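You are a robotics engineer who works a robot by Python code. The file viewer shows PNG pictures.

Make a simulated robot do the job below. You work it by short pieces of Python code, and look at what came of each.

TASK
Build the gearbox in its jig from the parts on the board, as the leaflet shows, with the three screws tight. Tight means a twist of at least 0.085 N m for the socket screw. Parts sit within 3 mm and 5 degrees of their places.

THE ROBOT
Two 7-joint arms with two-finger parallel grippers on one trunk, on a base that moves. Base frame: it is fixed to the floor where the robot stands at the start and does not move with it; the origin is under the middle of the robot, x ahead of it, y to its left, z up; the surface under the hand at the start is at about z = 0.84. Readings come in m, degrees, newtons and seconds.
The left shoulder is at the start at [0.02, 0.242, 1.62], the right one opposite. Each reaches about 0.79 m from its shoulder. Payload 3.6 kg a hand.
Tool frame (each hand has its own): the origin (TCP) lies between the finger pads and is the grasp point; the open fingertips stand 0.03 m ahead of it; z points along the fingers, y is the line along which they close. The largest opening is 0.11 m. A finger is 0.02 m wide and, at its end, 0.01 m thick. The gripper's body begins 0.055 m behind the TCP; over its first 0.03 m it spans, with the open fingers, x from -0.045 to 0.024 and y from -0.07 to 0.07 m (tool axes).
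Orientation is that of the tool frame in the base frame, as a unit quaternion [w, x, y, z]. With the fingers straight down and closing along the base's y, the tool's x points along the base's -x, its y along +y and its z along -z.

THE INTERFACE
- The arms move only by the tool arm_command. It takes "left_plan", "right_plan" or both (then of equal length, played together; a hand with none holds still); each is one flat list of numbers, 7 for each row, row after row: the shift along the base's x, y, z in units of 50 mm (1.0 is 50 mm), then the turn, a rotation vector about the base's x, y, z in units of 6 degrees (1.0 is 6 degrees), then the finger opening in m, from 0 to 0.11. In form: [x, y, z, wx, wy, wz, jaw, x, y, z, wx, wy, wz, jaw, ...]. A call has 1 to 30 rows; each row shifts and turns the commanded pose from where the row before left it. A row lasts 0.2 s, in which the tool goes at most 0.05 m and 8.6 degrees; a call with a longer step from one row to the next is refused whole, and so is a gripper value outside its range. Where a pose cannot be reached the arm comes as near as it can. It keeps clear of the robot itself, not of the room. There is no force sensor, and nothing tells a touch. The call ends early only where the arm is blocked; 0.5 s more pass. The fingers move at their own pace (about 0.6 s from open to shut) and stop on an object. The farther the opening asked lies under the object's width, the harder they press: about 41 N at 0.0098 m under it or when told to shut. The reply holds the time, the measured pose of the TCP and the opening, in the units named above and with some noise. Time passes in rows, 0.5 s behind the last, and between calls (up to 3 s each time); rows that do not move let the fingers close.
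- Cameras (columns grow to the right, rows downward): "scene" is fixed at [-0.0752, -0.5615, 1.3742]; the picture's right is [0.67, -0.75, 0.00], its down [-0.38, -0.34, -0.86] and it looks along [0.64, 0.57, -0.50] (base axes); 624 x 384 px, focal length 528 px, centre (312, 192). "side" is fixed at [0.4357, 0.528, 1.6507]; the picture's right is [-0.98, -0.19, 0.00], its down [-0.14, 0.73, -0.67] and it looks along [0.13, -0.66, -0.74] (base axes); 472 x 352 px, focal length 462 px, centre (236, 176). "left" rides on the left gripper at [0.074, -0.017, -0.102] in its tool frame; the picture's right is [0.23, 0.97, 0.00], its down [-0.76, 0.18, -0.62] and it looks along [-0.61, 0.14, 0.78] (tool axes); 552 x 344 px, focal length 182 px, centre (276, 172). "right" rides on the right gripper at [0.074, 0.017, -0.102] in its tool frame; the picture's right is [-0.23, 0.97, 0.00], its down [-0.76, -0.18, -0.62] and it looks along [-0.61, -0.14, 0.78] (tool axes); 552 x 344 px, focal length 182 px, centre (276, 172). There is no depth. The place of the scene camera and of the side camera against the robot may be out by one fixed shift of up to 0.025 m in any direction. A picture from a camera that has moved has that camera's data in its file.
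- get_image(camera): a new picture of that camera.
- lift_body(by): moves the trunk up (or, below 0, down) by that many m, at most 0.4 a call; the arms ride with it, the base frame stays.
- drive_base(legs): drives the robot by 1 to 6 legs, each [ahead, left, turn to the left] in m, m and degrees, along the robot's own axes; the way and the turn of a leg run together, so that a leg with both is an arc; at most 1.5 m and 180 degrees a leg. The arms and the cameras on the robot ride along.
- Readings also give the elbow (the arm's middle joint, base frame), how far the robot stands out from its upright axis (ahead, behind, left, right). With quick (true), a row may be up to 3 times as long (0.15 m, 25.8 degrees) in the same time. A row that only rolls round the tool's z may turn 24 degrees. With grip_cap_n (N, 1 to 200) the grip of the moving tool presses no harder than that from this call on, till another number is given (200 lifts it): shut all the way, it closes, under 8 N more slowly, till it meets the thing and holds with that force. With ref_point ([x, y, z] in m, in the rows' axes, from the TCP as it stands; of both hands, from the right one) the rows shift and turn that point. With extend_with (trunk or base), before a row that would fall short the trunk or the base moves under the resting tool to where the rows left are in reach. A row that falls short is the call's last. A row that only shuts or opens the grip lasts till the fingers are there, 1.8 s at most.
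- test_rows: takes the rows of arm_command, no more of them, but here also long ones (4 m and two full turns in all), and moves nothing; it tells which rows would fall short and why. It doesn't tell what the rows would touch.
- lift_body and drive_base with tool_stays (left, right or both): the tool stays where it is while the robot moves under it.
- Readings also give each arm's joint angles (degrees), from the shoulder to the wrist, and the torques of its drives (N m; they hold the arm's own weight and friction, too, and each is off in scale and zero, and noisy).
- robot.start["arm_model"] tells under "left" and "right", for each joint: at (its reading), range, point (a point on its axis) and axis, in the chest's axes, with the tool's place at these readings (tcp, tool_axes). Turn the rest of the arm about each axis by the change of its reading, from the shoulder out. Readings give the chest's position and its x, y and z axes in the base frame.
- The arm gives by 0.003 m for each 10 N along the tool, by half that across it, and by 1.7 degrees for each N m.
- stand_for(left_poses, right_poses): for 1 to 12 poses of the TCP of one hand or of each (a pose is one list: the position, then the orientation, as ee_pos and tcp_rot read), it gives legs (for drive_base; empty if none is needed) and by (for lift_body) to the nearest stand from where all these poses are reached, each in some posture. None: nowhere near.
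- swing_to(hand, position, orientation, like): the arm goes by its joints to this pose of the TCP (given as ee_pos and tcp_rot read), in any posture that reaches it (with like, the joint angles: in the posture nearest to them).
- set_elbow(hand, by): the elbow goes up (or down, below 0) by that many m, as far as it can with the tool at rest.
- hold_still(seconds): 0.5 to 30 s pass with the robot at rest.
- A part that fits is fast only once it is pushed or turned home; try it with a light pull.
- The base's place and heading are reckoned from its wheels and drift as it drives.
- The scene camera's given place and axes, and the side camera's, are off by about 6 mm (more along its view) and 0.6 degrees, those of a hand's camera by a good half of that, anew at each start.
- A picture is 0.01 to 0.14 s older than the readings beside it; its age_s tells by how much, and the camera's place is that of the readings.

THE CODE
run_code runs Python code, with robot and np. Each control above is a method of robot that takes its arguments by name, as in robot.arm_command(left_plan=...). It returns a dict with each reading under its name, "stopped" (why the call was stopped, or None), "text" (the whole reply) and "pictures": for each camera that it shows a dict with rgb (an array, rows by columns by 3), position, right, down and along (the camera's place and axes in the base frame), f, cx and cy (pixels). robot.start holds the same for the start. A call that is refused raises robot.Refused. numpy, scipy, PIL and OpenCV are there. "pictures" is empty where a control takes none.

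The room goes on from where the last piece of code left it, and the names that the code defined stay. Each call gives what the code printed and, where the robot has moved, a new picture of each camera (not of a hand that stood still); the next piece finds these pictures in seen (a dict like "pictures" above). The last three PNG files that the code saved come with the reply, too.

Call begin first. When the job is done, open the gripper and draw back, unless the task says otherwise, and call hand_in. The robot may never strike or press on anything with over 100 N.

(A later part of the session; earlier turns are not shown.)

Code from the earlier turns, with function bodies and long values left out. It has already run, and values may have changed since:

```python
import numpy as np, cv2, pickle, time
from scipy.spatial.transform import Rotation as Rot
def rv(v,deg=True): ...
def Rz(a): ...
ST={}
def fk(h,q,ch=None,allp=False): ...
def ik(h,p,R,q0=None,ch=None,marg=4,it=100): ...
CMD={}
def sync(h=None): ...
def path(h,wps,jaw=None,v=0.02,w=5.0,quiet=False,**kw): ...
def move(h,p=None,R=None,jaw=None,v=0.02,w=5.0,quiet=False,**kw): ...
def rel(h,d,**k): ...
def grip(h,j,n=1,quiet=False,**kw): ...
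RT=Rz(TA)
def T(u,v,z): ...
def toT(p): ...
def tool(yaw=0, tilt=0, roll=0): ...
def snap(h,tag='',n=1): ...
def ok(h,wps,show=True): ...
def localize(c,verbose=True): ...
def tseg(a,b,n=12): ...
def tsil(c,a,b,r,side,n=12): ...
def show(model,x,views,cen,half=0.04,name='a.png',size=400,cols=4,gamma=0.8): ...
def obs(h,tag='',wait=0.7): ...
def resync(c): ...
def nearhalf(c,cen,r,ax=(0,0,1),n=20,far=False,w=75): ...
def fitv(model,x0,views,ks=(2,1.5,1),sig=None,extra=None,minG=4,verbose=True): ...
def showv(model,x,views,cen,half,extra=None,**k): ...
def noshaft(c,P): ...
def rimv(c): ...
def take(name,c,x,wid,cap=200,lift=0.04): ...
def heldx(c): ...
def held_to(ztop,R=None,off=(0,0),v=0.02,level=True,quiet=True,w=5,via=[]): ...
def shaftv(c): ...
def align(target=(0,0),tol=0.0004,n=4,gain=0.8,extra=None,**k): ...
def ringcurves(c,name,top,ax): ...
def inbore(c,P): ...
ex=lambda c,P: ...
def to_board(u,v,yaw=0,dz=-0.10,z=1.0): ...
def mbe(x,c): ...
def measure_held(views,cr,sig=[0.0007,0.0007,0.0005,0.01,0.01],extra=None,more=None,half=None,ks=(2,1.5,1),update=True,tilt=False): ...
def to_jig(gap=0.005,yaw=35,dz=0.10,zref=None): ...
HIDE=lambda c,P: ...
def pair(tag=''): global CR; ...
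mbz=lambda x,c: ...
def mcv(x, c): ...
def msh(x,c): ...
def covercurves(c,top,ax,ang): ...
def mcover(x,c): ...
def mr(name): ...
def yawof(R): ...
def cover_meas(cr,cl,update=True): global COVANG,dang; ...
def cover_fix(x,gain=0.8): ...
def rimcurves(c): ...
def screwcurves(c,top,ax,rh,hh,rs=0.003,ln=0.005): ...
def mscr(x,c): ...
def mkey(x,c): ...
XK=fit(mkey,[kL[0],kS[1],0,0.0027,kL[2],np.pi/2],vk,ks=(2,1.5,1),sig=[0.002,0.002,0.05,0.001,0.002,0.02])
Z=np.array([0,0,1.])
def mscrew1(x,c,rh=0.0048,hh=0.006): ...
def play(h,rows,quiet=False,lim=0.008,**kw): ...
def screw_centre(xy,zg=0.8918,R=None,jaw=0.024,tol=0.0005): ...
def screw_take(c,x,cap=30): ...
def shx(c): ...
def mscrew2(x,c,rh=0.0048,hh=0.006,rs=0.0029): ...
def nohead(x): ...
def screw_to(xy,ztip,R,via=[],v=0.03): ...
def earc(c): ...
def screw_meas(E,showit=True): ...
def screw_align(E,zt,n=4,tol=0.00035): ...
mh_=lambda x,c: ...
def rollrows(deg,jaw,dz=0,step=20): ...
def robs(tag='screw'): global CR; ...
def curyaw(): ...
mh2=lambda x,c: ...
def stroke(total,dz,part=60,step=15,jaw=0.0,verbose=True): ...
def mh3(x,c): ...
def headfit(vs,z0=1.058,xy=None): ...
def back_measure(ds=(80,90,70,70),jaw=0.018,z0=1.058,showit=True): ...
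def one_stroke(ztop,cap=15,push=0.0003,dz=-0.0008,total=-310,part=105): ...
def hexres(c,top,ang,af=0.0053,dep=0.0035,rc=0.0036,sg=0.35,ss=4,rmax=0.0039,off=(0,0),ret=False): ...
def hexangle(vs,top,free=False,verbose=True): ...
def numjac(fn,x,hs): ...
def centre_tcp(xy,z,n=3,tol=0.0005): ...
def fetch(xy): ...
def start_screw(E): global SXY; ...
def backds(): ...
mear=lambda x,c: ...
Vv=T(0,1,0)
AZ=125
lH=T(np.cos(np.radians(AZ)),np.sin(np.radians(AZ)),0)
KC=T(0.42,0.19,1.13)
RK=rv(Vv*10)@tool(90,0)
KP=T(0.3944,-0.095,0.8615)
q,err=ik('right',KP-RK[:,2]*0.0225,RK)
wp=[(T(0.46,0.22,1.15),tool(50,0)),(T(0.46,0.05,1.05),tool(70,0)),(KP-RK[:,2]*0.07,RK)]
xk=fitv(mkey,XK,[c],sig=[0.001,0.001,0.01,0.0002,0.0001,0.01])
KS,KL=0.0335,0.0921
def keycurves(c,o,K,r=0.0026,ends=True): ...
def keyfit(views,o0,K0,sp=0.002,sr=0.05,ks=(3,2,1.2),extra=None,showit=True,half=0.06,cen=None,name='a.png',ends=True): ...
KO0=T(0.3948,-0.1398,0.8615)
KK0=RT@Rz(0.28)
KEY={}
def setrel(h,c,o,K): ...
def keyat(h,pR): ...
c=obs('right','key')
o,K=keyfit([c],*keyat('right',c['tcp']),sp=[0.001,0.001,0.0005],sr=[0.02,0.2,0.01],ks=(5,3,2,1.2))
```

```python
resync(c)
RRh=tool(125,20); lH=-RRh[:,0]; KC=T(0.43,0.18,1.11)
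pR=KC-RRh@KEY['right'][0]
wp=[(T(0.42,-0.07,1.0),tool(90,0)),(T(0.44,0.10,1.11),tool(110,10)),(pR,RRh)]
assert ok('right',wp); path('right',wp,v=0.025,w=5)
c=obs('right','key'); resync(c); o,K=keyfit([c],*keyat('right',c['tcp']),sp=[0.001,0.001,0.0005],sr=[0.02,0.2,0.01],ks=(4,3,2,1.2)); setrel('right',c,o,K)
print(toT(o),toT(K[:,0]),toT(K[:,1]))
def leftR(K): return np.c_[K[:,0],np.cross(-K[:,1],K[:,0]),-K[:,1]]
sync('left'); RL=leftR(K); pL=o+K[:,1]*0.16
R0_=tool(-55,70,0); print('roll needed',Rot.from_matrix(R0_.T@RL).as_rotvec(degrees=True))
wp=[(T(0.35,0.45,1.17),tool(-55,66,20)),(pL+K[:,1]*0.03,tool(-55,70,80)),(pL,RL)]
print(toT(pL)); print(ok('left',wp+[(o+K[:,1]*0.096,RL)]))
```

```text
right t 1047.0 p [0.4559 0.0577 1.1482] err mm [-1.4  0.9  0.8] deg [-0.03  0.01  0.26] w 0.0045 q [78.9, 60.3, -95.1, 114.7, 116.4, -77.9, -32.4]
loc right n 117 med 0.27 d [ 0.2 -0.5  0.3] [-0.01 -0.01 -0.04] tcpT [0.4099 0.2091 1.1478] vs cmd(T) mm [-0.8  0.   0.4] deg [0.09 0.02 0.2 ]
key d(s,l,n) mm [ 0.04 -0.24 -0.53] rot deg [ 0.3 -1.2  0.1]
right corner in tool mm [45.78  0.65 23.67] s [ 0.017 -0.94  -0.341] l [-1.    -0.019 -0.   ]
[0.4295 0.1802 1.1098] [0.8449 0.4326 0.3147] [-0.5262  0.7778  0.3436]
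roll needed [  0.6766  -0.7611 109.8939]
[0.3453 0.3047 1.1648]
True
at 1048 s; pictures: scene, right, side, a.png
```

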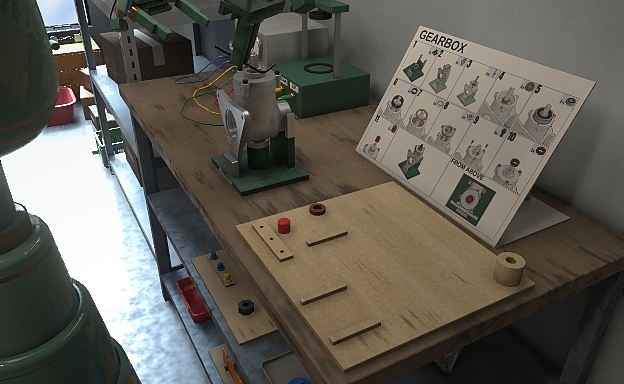

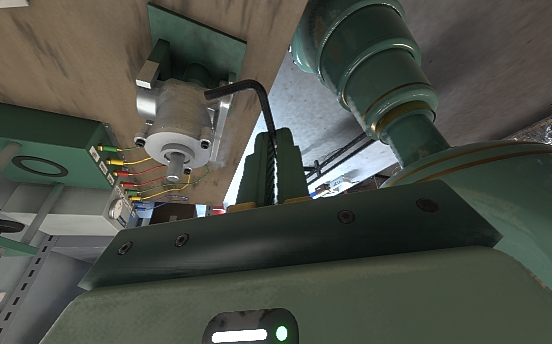

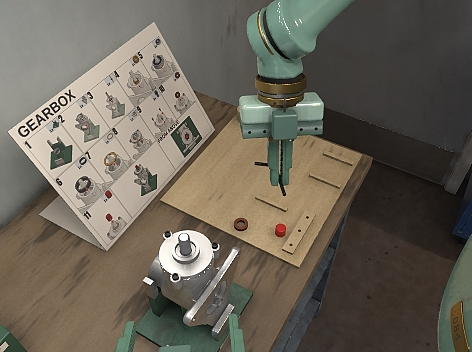

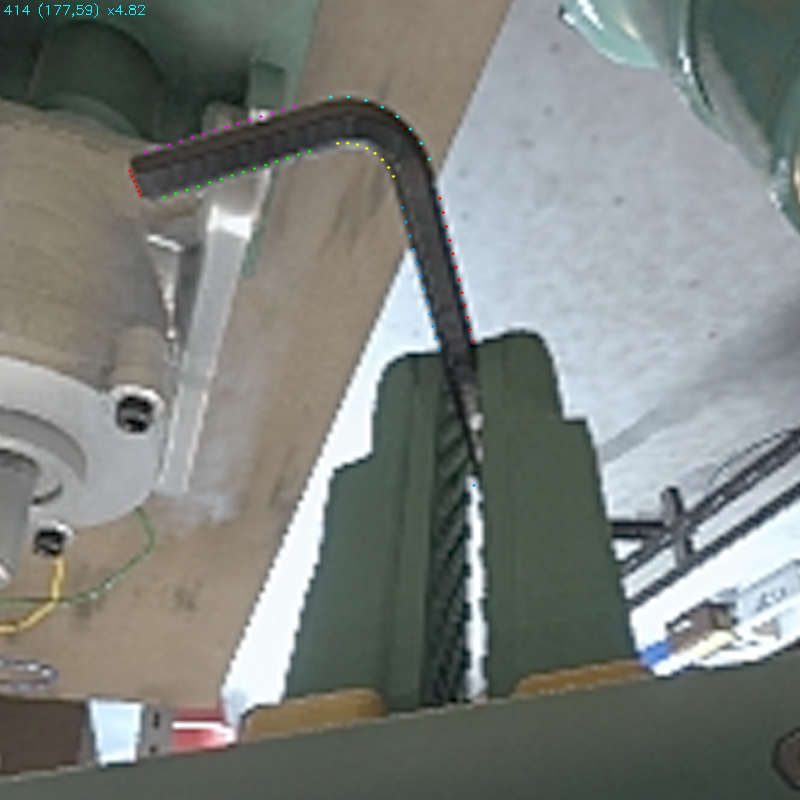

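```python
path('left',wp,jaw=0.03,v=0.025,w=6)
def pair2(tag='key'):
    cr=obs('right',tag); cl=snap('left',tag); localize(cl)
    hs=[(cr['tcp'][0],cr['tcp'][1],ST['right_grip_width']),(cl['tcp'][0],cl['tcp'][1],ST['left_grip_width'])]
    cr['hands']=cl['hands']=hs; return cr,cl
cr,cl=pair2()
o,K=keyfit([cr,cl],*keyat('right',cr['tcp']),sp=0.001,sr=[0.02,0.1,0.01],ks=(3,2,1.2)); setrel('right',cr,o,K); setrel('left',cl,o,K)
```

```text
left t 1052.2 p [0.4297 0.1678 1.1654] err mm [ 1.3 -1.2  0.6] deg [ 0.2  -0.07  0.03] w 0.03 q [41.9, 24.5, -76.4, 113.2, 45.7, -32.6, -92.5]
loc right n 100 med 0.26 d [ 0.3 -0.3  0.2] [-0.02 -0.02 -0.06] tcpT [0.4099 0.2093 1.1476] vs cmd(T) mm [ 0.   0.2 -0.2] deg [-0.01 -0.   -0.02]
loc left n 138 med 0.23 d [ 0.7 -1.   0.2] [-0.07 -0.05  0.07] tcpT [0.3476 0.3027 1.1664] vs cmd(T) mm [ 2.3 -2.   1.6] deg [ 0.23 -0.01  0.13]
key d(s,l,n) mm [0.1  0.21 0.02] rot deg [1.4 4.8 0.2]
right corner in tool mm [45.58  0.56 23.61] s [ 0.013 -0.965 -0.261] l [-1.    -0.008 -0.022]
left corner in tool mm [ -1.77  -1.69 157.49] s [ 0.996 -0.085 -0.003] l [-0.001  0.02  -1.   ]
at 1053 s; pictures: scene, left, side, a.png
```

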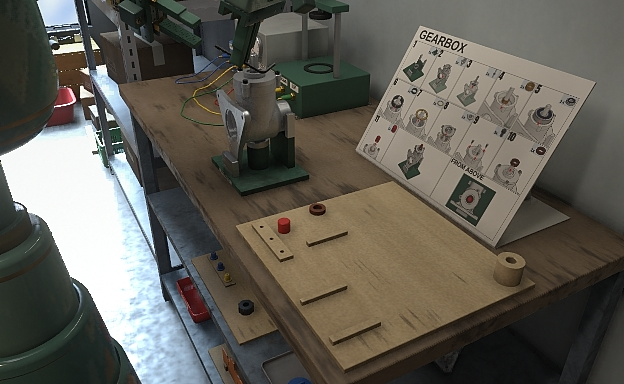

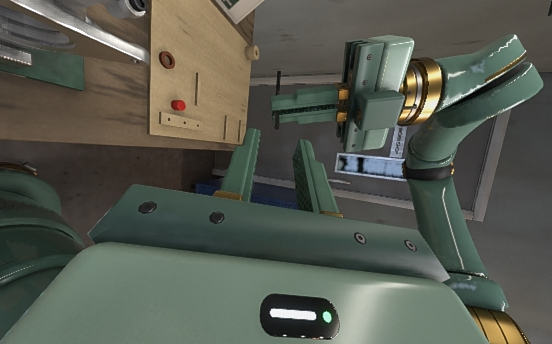

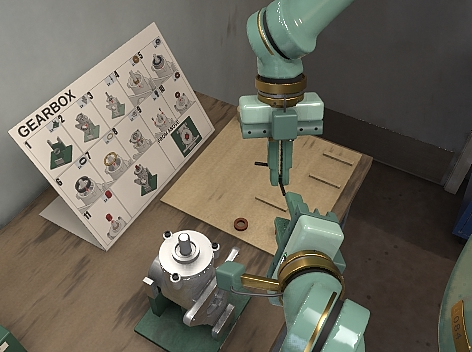

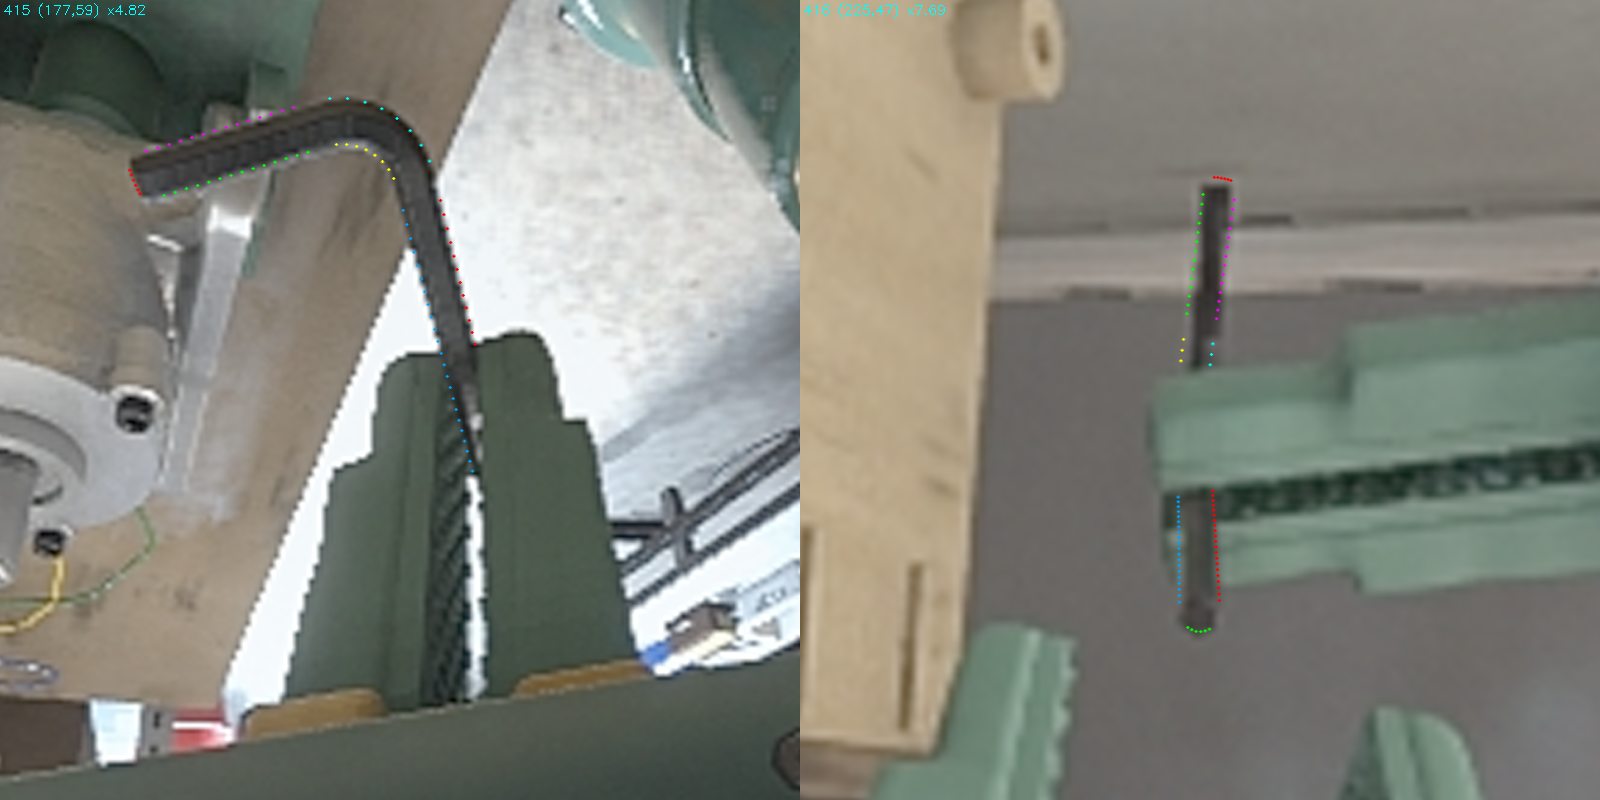

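```python
def padlines(c,h=None):
    p,R=c['tcp']; w=c['st'][c['cam']+'_grip_width']; out=[]
    for s in(-1,1):
        for xx in(-0.01,0.01): out.append(tseg(p+R@[xx,s*w/2,-0.02],p+R@[xx,s*w/2,0.027],20))
    return out
resync(cl); RL=leftR(K)
move('left',o+K[:,1]*0.13,RL,jaw=0.02,v=0.01,quiet=True); move('left',o+K[:,1]*0.097,RL,v=0.006)
cr,cl=pair2()
o,K=keyfit([cr,cl],*keyat('right',cr['tcp']),sp=0.001,sr=[0.02,0.1,0.01],ks=(3,2,1.2)); setrel('right',cr,o,K); setrel('left',cl,o,K)
show(lambda x,c:padlines(c),None,[cl,cr],cl['tcp'][0]+cl['tcp'][1][:,2]*0.015,0.035,size=800,name='b.png');
```

```text
left t 1056.1 p [0.4408 0.1138 1.1441] err mm [-1.4  2.8 -1. ] deg [-0.24  0.02 -0.01] w 0.0199 q [40.9, 13.7, -76.5, 101.6, 43.9, -33.0, -89.4]
loc right n 92 med 0.30 d [ 0.3 -0.2 -0. ] [-0.02 -0.01 -0.07] tcpT [0.41   0.2094 1.1474] vs cmd(T) mm [ 0.1  0.3 -0.3] deg [-0.01  0.   -0.03]
loc left n 153 med 0.23 d [ 1.3 -1.   0.5] [-0.1  -0.1   0.09] tcpT [0.3777 0.2562 1.1456] vs cmd(T) mm [-0.3  1.3  0.6] deg [-0.1  -0.21  0.09]
key d(s,l,n) mm [0.03 0.09 1.86] rot deg [-0.9  3.  -0.3]
right corner in tool mm [45.52  1.01 21.81] s [ 0.018 -0.978 -0.209] l [-1.    -0.017 -0.007]
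left corner in tool mm [-0.7   1.4  98.24] s [ 0.998 -0.054  0.009] l [ 0.009 -0.014 -1.   ]
at 1057 s; pictures: scene, left, side, a.png, b.png
```

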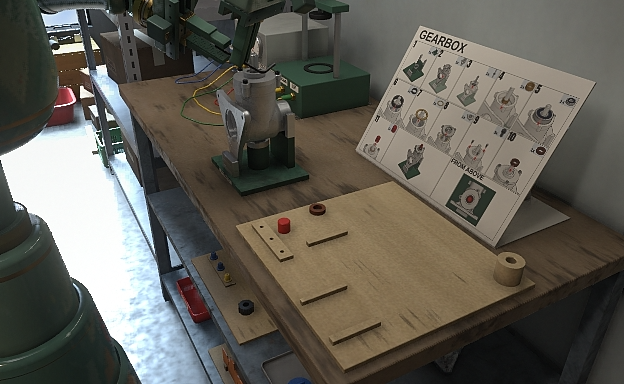

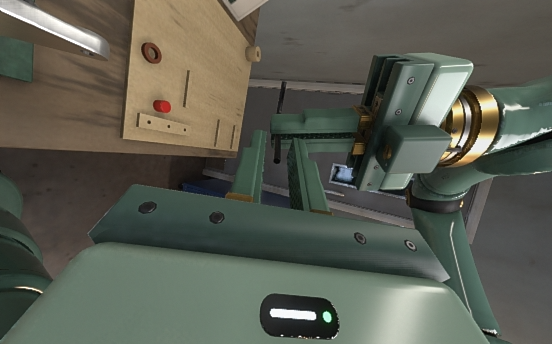

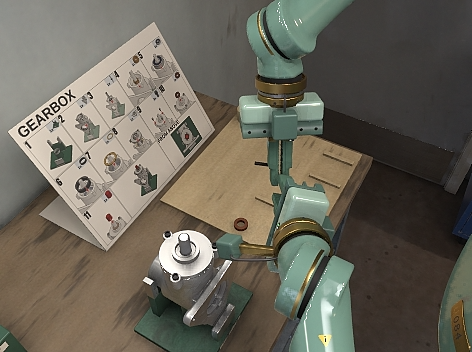

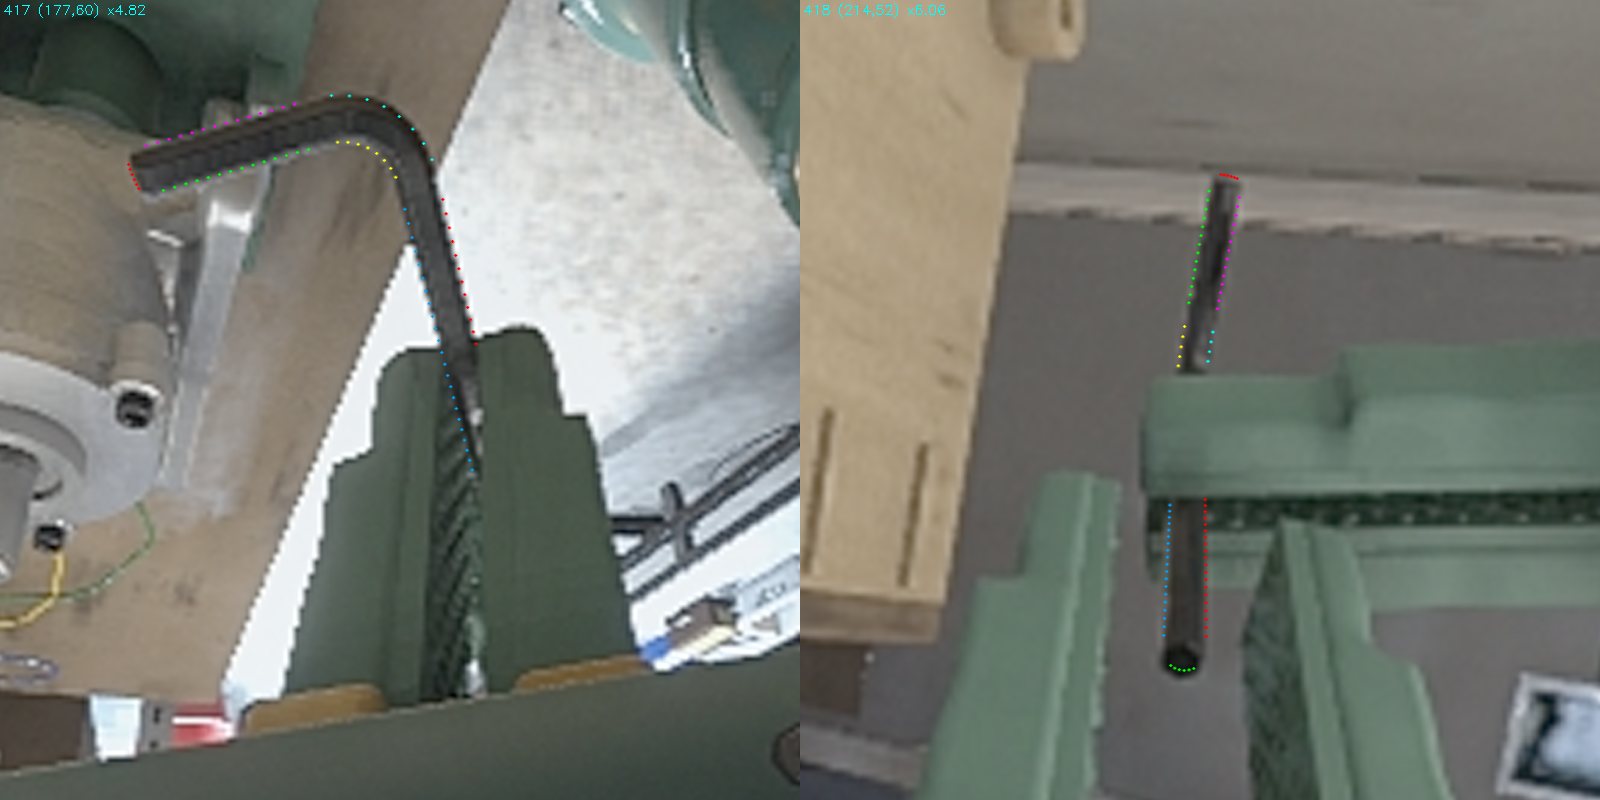

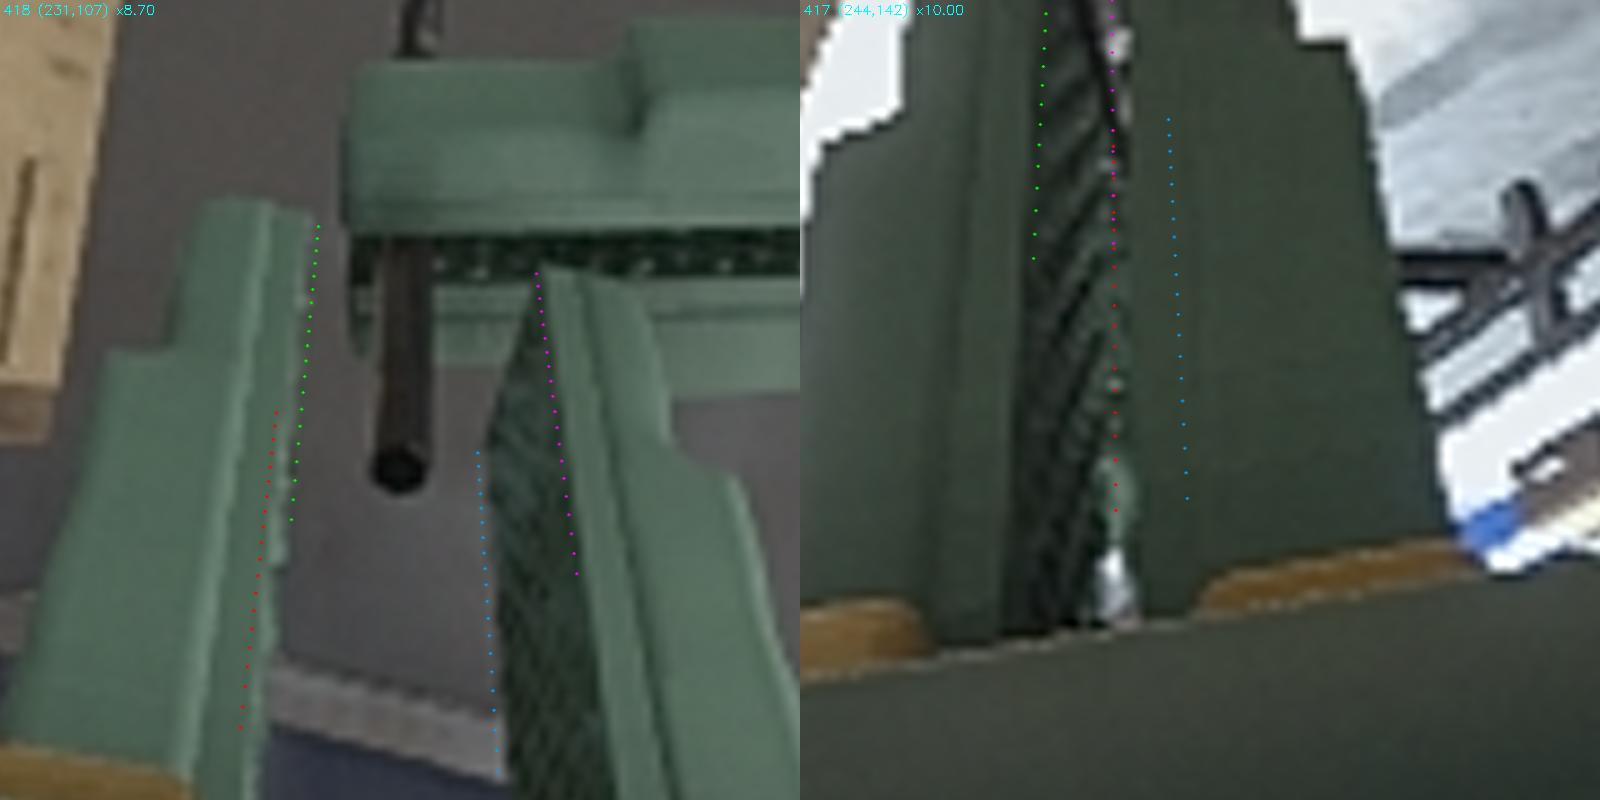

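```python
grip('left',0.0,3,grip_cap_n=200)
w=ST['left_grip_width']; assert 0.003<w<0.0062,w
grip('right',0.016,3)
cr,cl=pair2()
o,K=keyfit([cr,cl],*keyat('left',cl['tcp']),sp=0.001,sr=[0.02,0.1,0.02],ks=(3,2,1.2)); setrel('left',cl,o,K); print(ST['left_grip_width'])
```

```text
left t 1057.7 p [0.4413 0.1133 1.146 ] err mm [-0.9  2.3  0.9] deg [-0.29 -0.15 -0.05] w 0.0039 q [40.9, 13.8, -76.5, 101.8, 44.0, -32.9, -89.5]
right t 1058.8 p [0.4569 0.0576 1.148 ] err mm [0.3 0.5 0.2] deg [0.2  0.07 0.05] w 0.0166 q [78.7, 60.3, -95.1, 114.4, 116.4, -77.7, -32.8]
loc right n 94 med 0.28 d [ 0.1 -0.1  0.1] [-0.01  0.   -0.05] tcpT [0.4105 0.2092 1.1481] vs cmd(T) mm [0.6 0.1 0.3] deg [0.06 0.1  0.01]
loc left n 146 med 0.23 d [ 1.1 -0.5  0.5] [-0.08 -0.09  0.04] tcpT [0.3779 0.2567 1.1457] vs cmd(T) mm [-0.1  1.8  0.6] deg [-0.1  -0.15  0.09]
key d(s,l,n) mm [ 0.33 -0.72 -1.48] rot deg [ 0.9 -2.6  0.6]
left corner in tool mm [-0.47 -0.08 98.97] s [ 1.    -0.01  -0.002] l [-0.002  0.003 -1.   ]
0.0039
at 1060 s; pictures: scene, right, left, side, a.png
```

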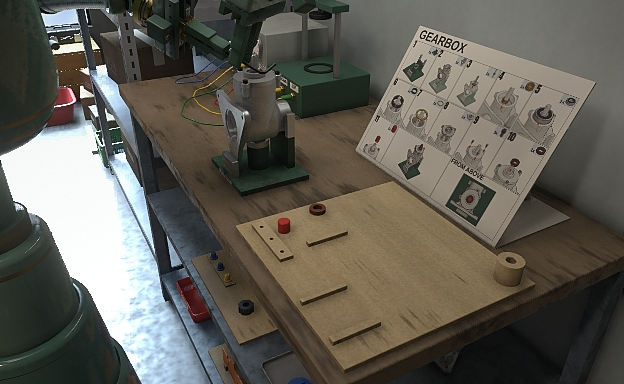

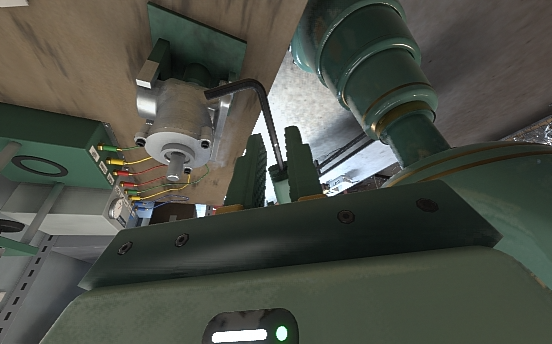

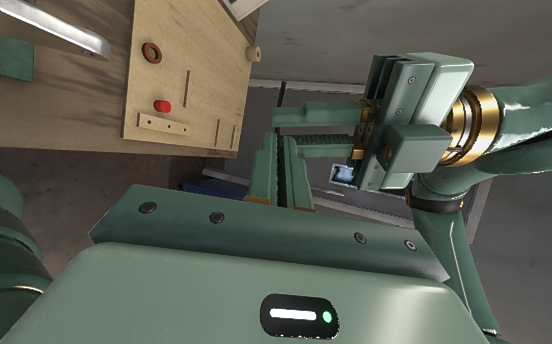

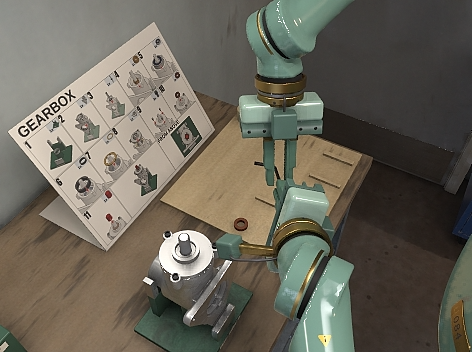

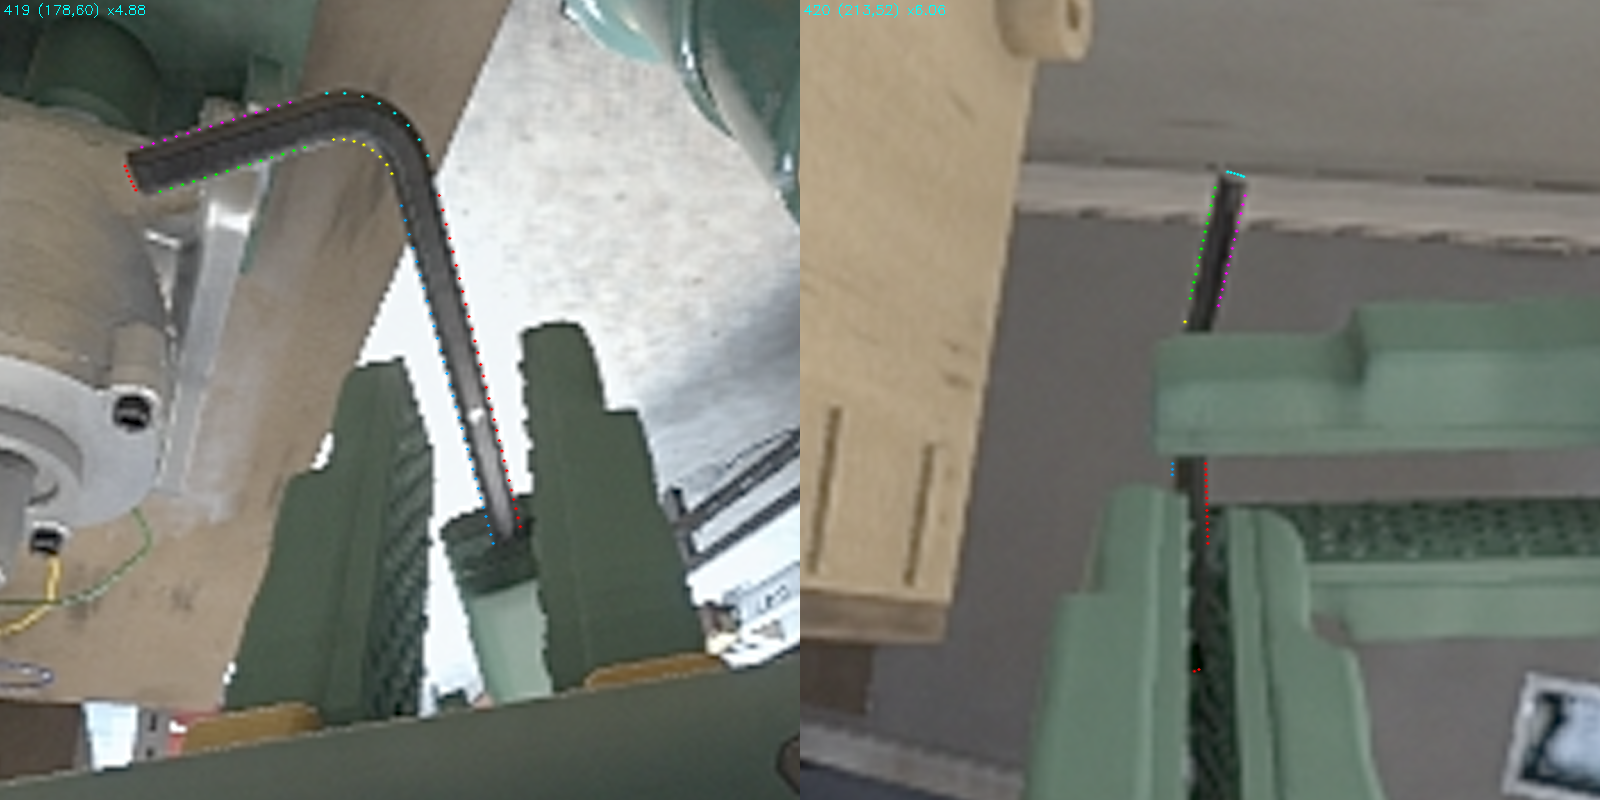

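```python
resync(cr); resync(cl)
rel('right',-CMD['right'][1][:,2]*0.03,v=0.008,quiet=True)
RL0=tool(-55,70,0); d=Rot.from_matrix(CMD['left'][1].T@RL0).as_rotvec(degrees=True); print(d)
RL2=CMD['left'][1]@Rz(d[2]); assert ok('left',[(None,RL2)]); move('left',None,RL2,w=8)
o,K=keyat('left',CMD['left'])
G2=np.array([0.003,0,0.020])
def rightG2(o,K): R=np.c_[-K[:,1],np.cross(K[:,0],-K[:,1]),K[:,0]]; return o-R@G2,R
p,R=rightG2(o,K); print(Rot.from_matrix(R@CMD['right'][1].T).as_rotvec(degrees=True))
move('right',p-R[:,2]*0.025,R,jaw=0.016,v=0.015)
cr,cl=pair2()
o,K=keyfit([cr,cl],*keyat('left',cl['tcp']),sp=0.001,sr=[0.02,0.05,0.02],ks=(3,2,1.2)); setrel('left',cl,o,K); setrel('right',cr,o,K)
```

```text
[  -1.176    -0.6777 -105.1265]
left t 1063.8 p [0.4418 0.1144 1.1442] err mm [-0.9  1.7 -1.5] deg [-0.38  0.23  0.19] w 0.0039 q [16.8, 1.4, -48.7, 101.7, 57.8, -55.0, -14.6]
[ 0.89    0.8736 -0.3121]
right t 1064.9 p [0.4699 0.0093 1.152 ] err mm [-0.5 -1.1 -1.4] deg [-0.22 -0.25  0.04] w 0.0166 q [78.2, 64.9, -93.3, 109.3, 122.6, -80.9, -41.9]
loc right n 172 med 0.28 d [-0.8  0.4  0.6] [0.07 0.06 0.05] tcpT [0.438  0.1695 1.153 ] vs cmd(T) mm [-0.8 -0.4 -0.4] deg [-0.08 -0.25  0.04]
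loc left n 0 med 0.00 d [0. 0. 0.] [0. 0. 0.] tcpT [0.3768 0.2575 1.1446] vs cmd(T) mm [-1.1  0.8 -1.1] deg [-0.37 -0.09  0.18]
key d(s,l,n) mm [-0.97 -2.01  0.68] rot deg [-0.4  1.3  1.1]
left corner in tool mm [ -1.42   0.6  100.99] s [ 0.999 -0.033 -0.021] l [-0.021 -0.003 -1.   ]
right corner in tool mm [ 3.98 -1.24 44.47] s [-0.016  0.029  0.999] l [-1.     0.006 -0.016]
at 1066 s; pictures: scene, right, left, side, a.png
```

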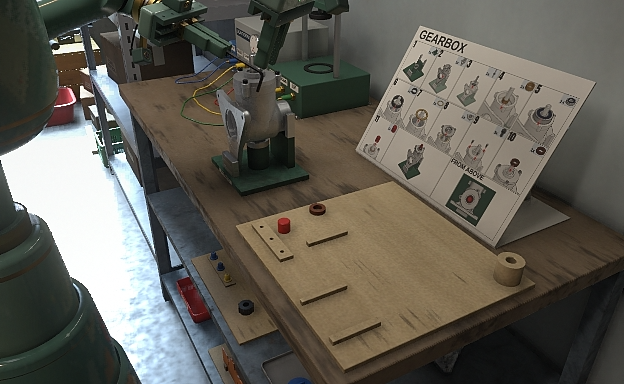

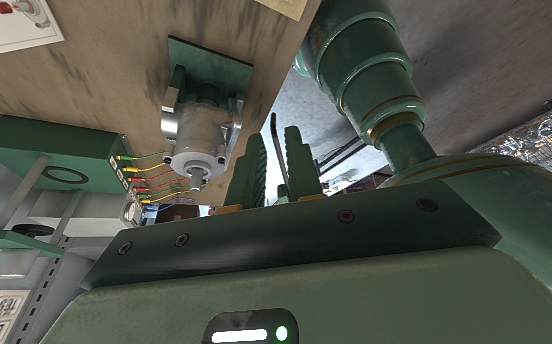

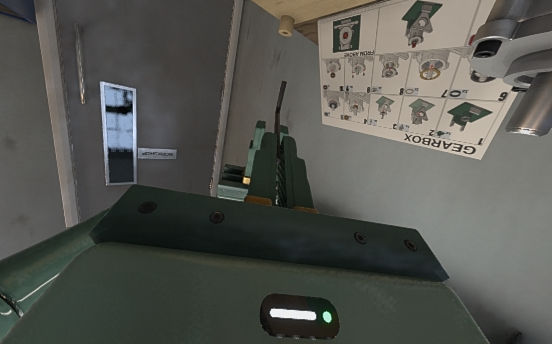

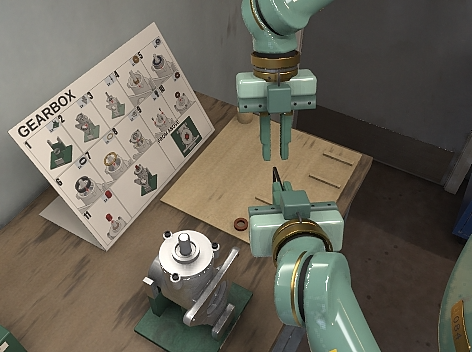

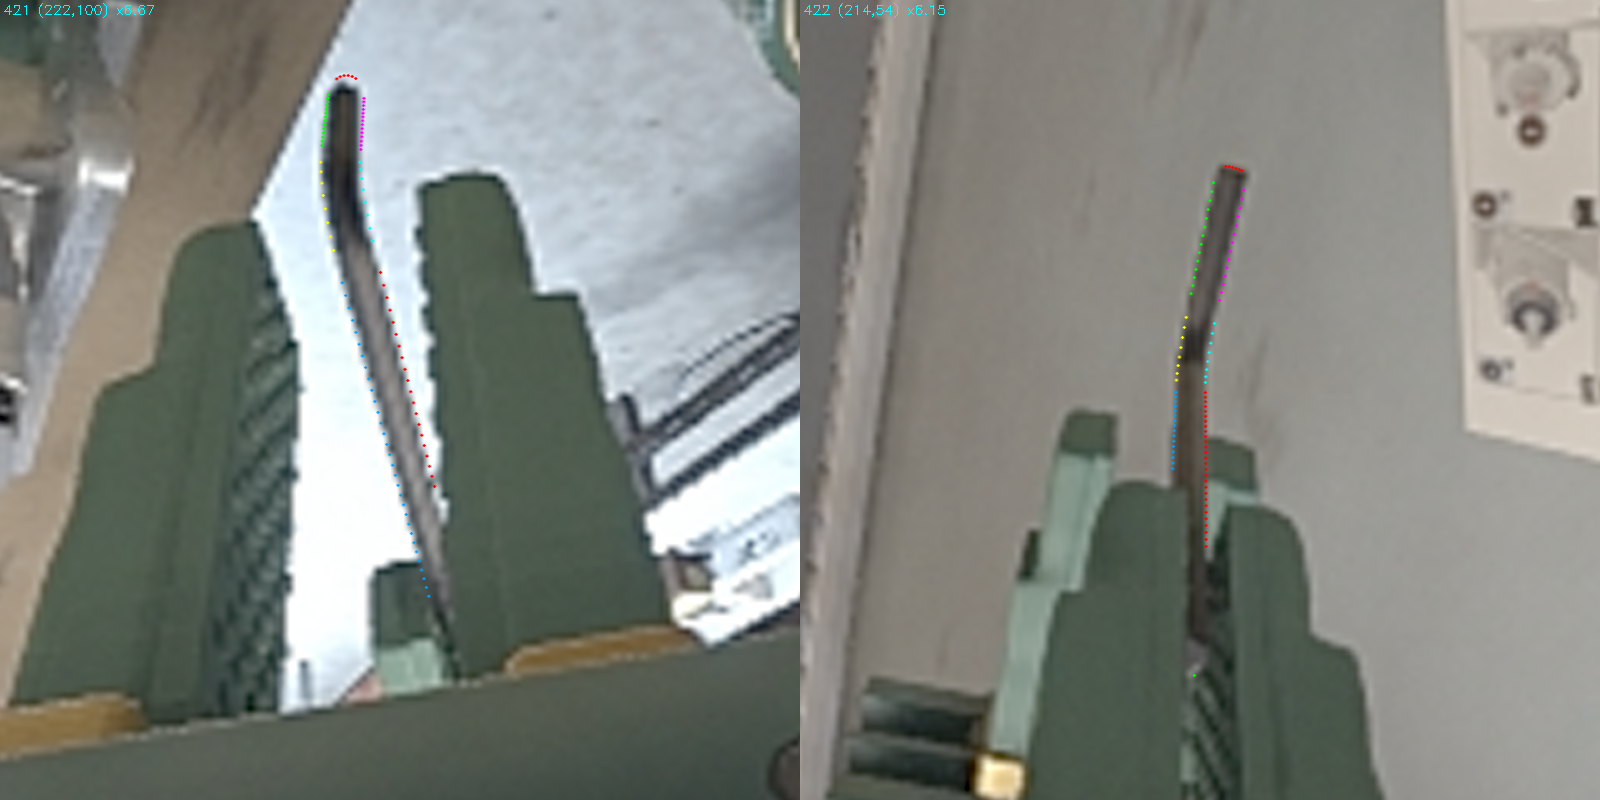

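```python
KEY['left']=(np.array([-0.0005,-0.0001,0.099]),np.c_[[1,0,0],[0,0,-1],[0,1,0]].astype(float))
R=CMD['right'][1]; rel('right',R@(KEY['right'][0]-G2),v=0.006)
for it in range(3):
    cr,cl=pair2()
    o,K=keyfit([cr],*keyat('left',cl['tcp']),sp=0.0015,sr=[0.004,0.004,0.004],ks=(3,2,1.2)); setrel('right',cr,o,K)
    e=KEY['right'][0]-G2
    if (abs(e[1])<0.0006 and np.abs(e).max()<0.0012) or it==2: break
    rel('right',R@e*0.8,v=0.002,quiet=True)
show(None,None,[cr,cl],o+K[:,0]*0.005,0.035,size=800,name='b.png');
```

```text
right t 1066.8 p [0.4681 0.0179 1.1297] err mm [-1.2 -0.4 -0.5] deg [-0.22 -0.25  0.04] w 0.0166 q [75.3, 63.1, -93.8, 108.3, 119.0, -77.6, -42.5]
loc right n 160 med 0.30 d [-0.1  0.4  0.1] [ 0.03  0.01 -0.  ] tcpT [0.4342 0.1769 1.1302] vs cmd(T) mm [-0.8 -0.1 -0. ] deg [-0.14 -0.25  0.04]
loc left n 0 med 0.00 d [0. 0. 0.] [0. 0. 0.] tcpT [0.3768 0.2575 1.1446] vs cmd(T) mm [-1.2  0.8 -1.1] deg [-0.37 -0.09  0.18]
key d(s,l,n) mm [0.84 0.99 1.12] rot deg [0.1 0.5 0. ]
right corner in tool mm [ 0.51 -0.26 22.06] s [0.004 0.004 1.   ] l [-1.     0.001  0.004]
loc right n 161 med 0.32 d [-0.2  0.5  0.6] [0.06 0.01 0.01] tcpT [0.4335 0.1788 1.129 ] vs cmd(T) mm [-0.3 -0.4 -0.4] deg [-0.05 -0.3   0.05]
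loc left n 0 med 0.00 d [0. 0. 0.] [0. 0. 0.] tcpT [0.3768 0.2575 1.1446] vs cmd(T) mm [-1.2  0.8 -1.1] deg [-0.37 -0.09  0.18]
key d(s,l,n) mm [0.2  0.24 0.63] rot deg [0.  0.4 0. ]
right corner in tool mm [ 2.62  0.74 19.61] s [0.005 0.004 1.   ] l [-1.     0.003  0.005]
loc right n 156 med 0.26 d [-0.   0.1  0.6] [ 0.02 -0.    0.02] tcpT [0.4332 0.1786 1.1292] vs cmd(T) mm [-0.  -0.3 -0.6] deg [-0.15 -0.26  0.04]
loc left n 0 med 0.00 d [0. 0. 0.] [0. 0. 0.] tcpT [0.3768 0.2575 1.1446] vs cmd(T) mm [-1.1  0.8 -1.1] deg [-0.38 -0.12  0.15]
key d(s,l,n) mm [0.37 0.6  1.02] rot deg [0.1 0.4 0. ]
right corner in tool mm [ 2.36 -0.07 19.92] s [0.004 0.002 1.   ] l [-1.     0.002  0.004]
at 1070 s; pictures: scene, right, side, a.png, b.png
```

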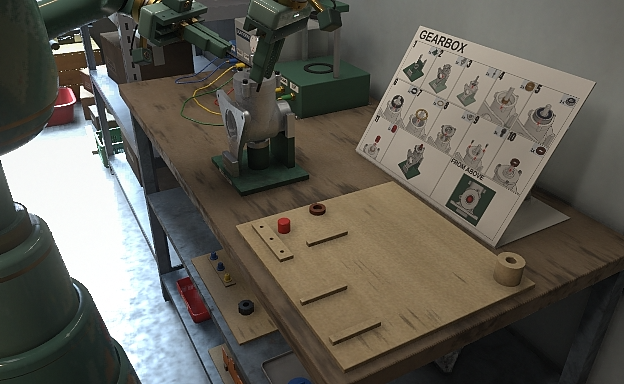

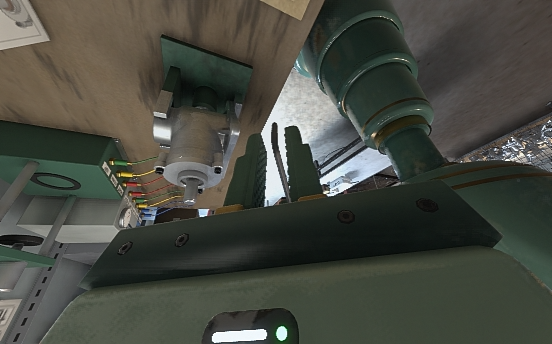

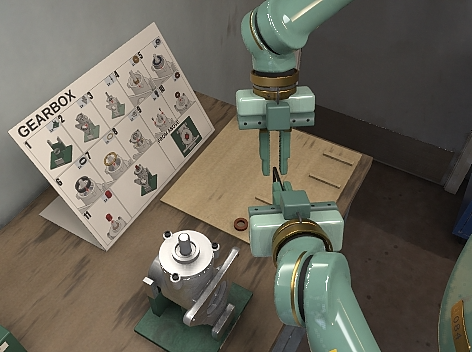

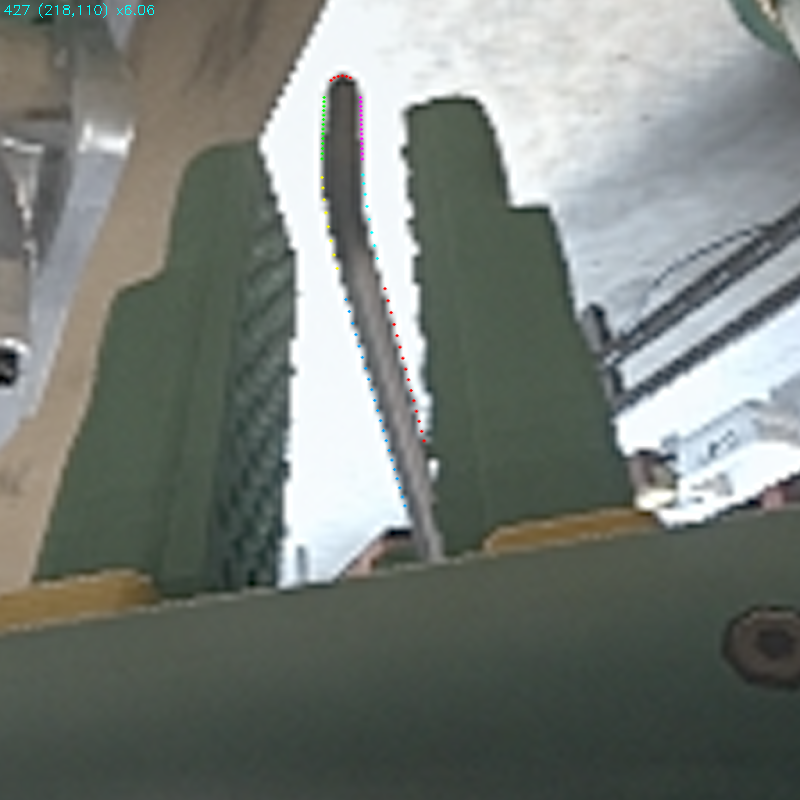

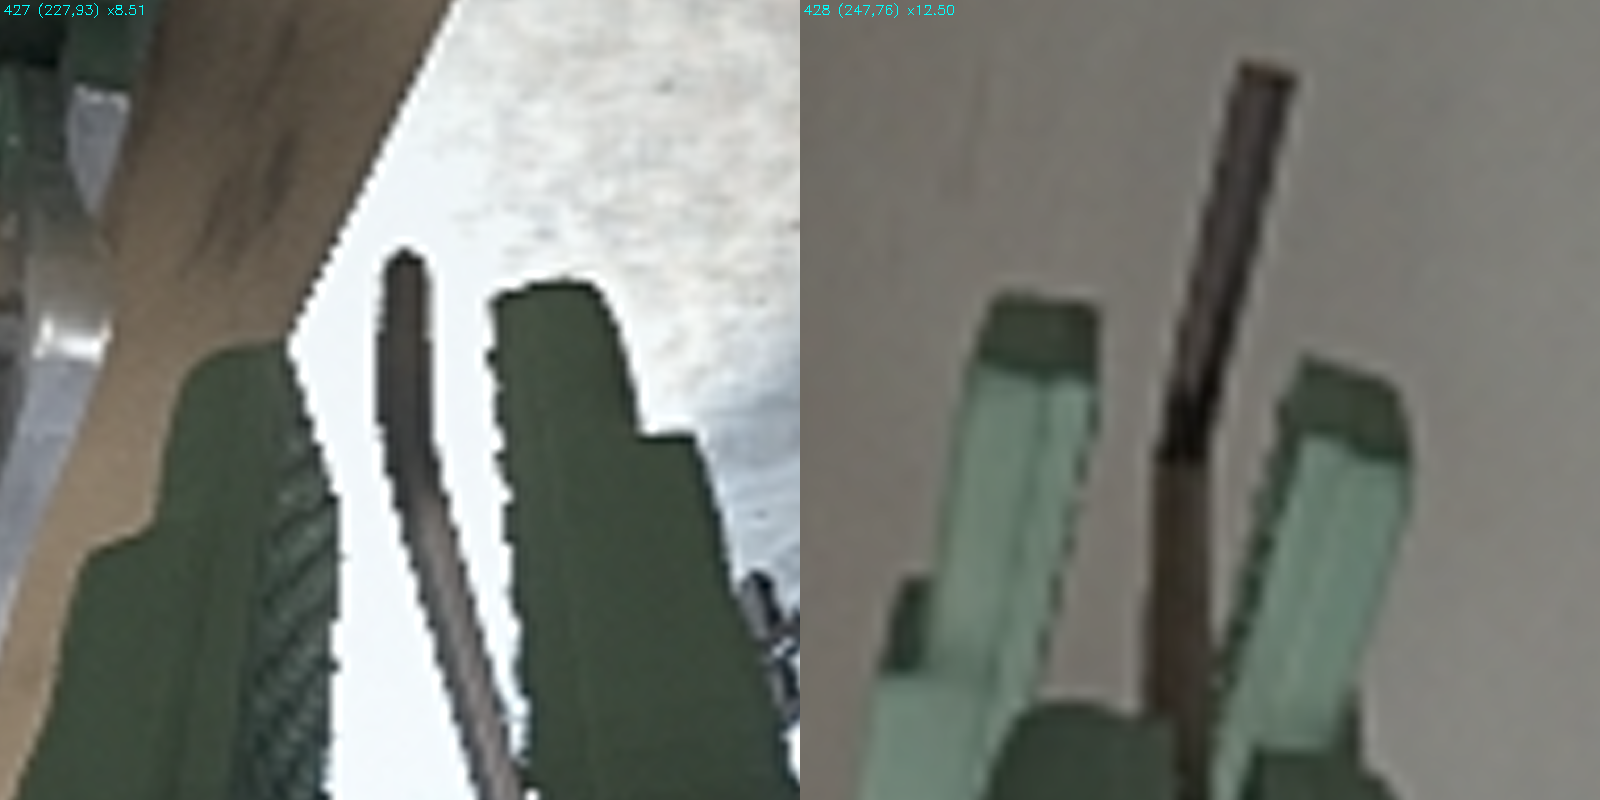

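```python
def fingerbox(p,R,w):
    out=[]
    for s in(-1,1):
        for xx in(-0.01,0.01): out.append(tseg(p+R@[xx,s*w/2,-0.02],p+R@[xx,s*w/2,0.029],20))
        out.append(tseg(p+R@[-0.01,s*w/2,0.029],p+R@[0.01,s*w/2,0.029],10))
    return out
show(lambda x,c:fingerbox(*cr['tcp'],ST['right_grip_width'])+keycurves(c,o,K,ends=False),None,[cl],o+K[:,0]*0.005,0.035,size=800,name='b.png')
grip('right',0.0,3,grip_cap_n=200)
cr,cl=pair2(); print(ST['right_grip_width'],ST['left_grip_width'])
show(None,None,[cr,cl],o+K[:,0]*0.005,0.035,size=800,name='a.png');
```

```text
right t 1071.3 p [0.4679 0.0205 1.1283] err mm [-0.4 -0.3 -1.5] deg [-0.11 -0.3  -0.04] w 0.0043 q [75.2, 62.9, -93.7, 108.4, 118.8, -77.5, -42.2]
loc right n 161 med 0.29 d [-0.1  0.1  0.4] [0.01 0.01 0.04] tcpT [0.433  0.1786 1.1293] vs cmd(T) mm [-0.2 -0.3 -0.6] deg [-0.09 -0.23 -0.01]
loc left n 0 med 0.00 d [0. 0. 0.] [0. 0. 0.] tcpT [0.3766 0.2577 1.1445] vs cmd(T) mm [-1.3  1.1 -1.2] deg [-0.33 -0.12  0.12]
0.0043 0.0039
at 1072 s; pictures: scene, right, side, b.png, a.png
```

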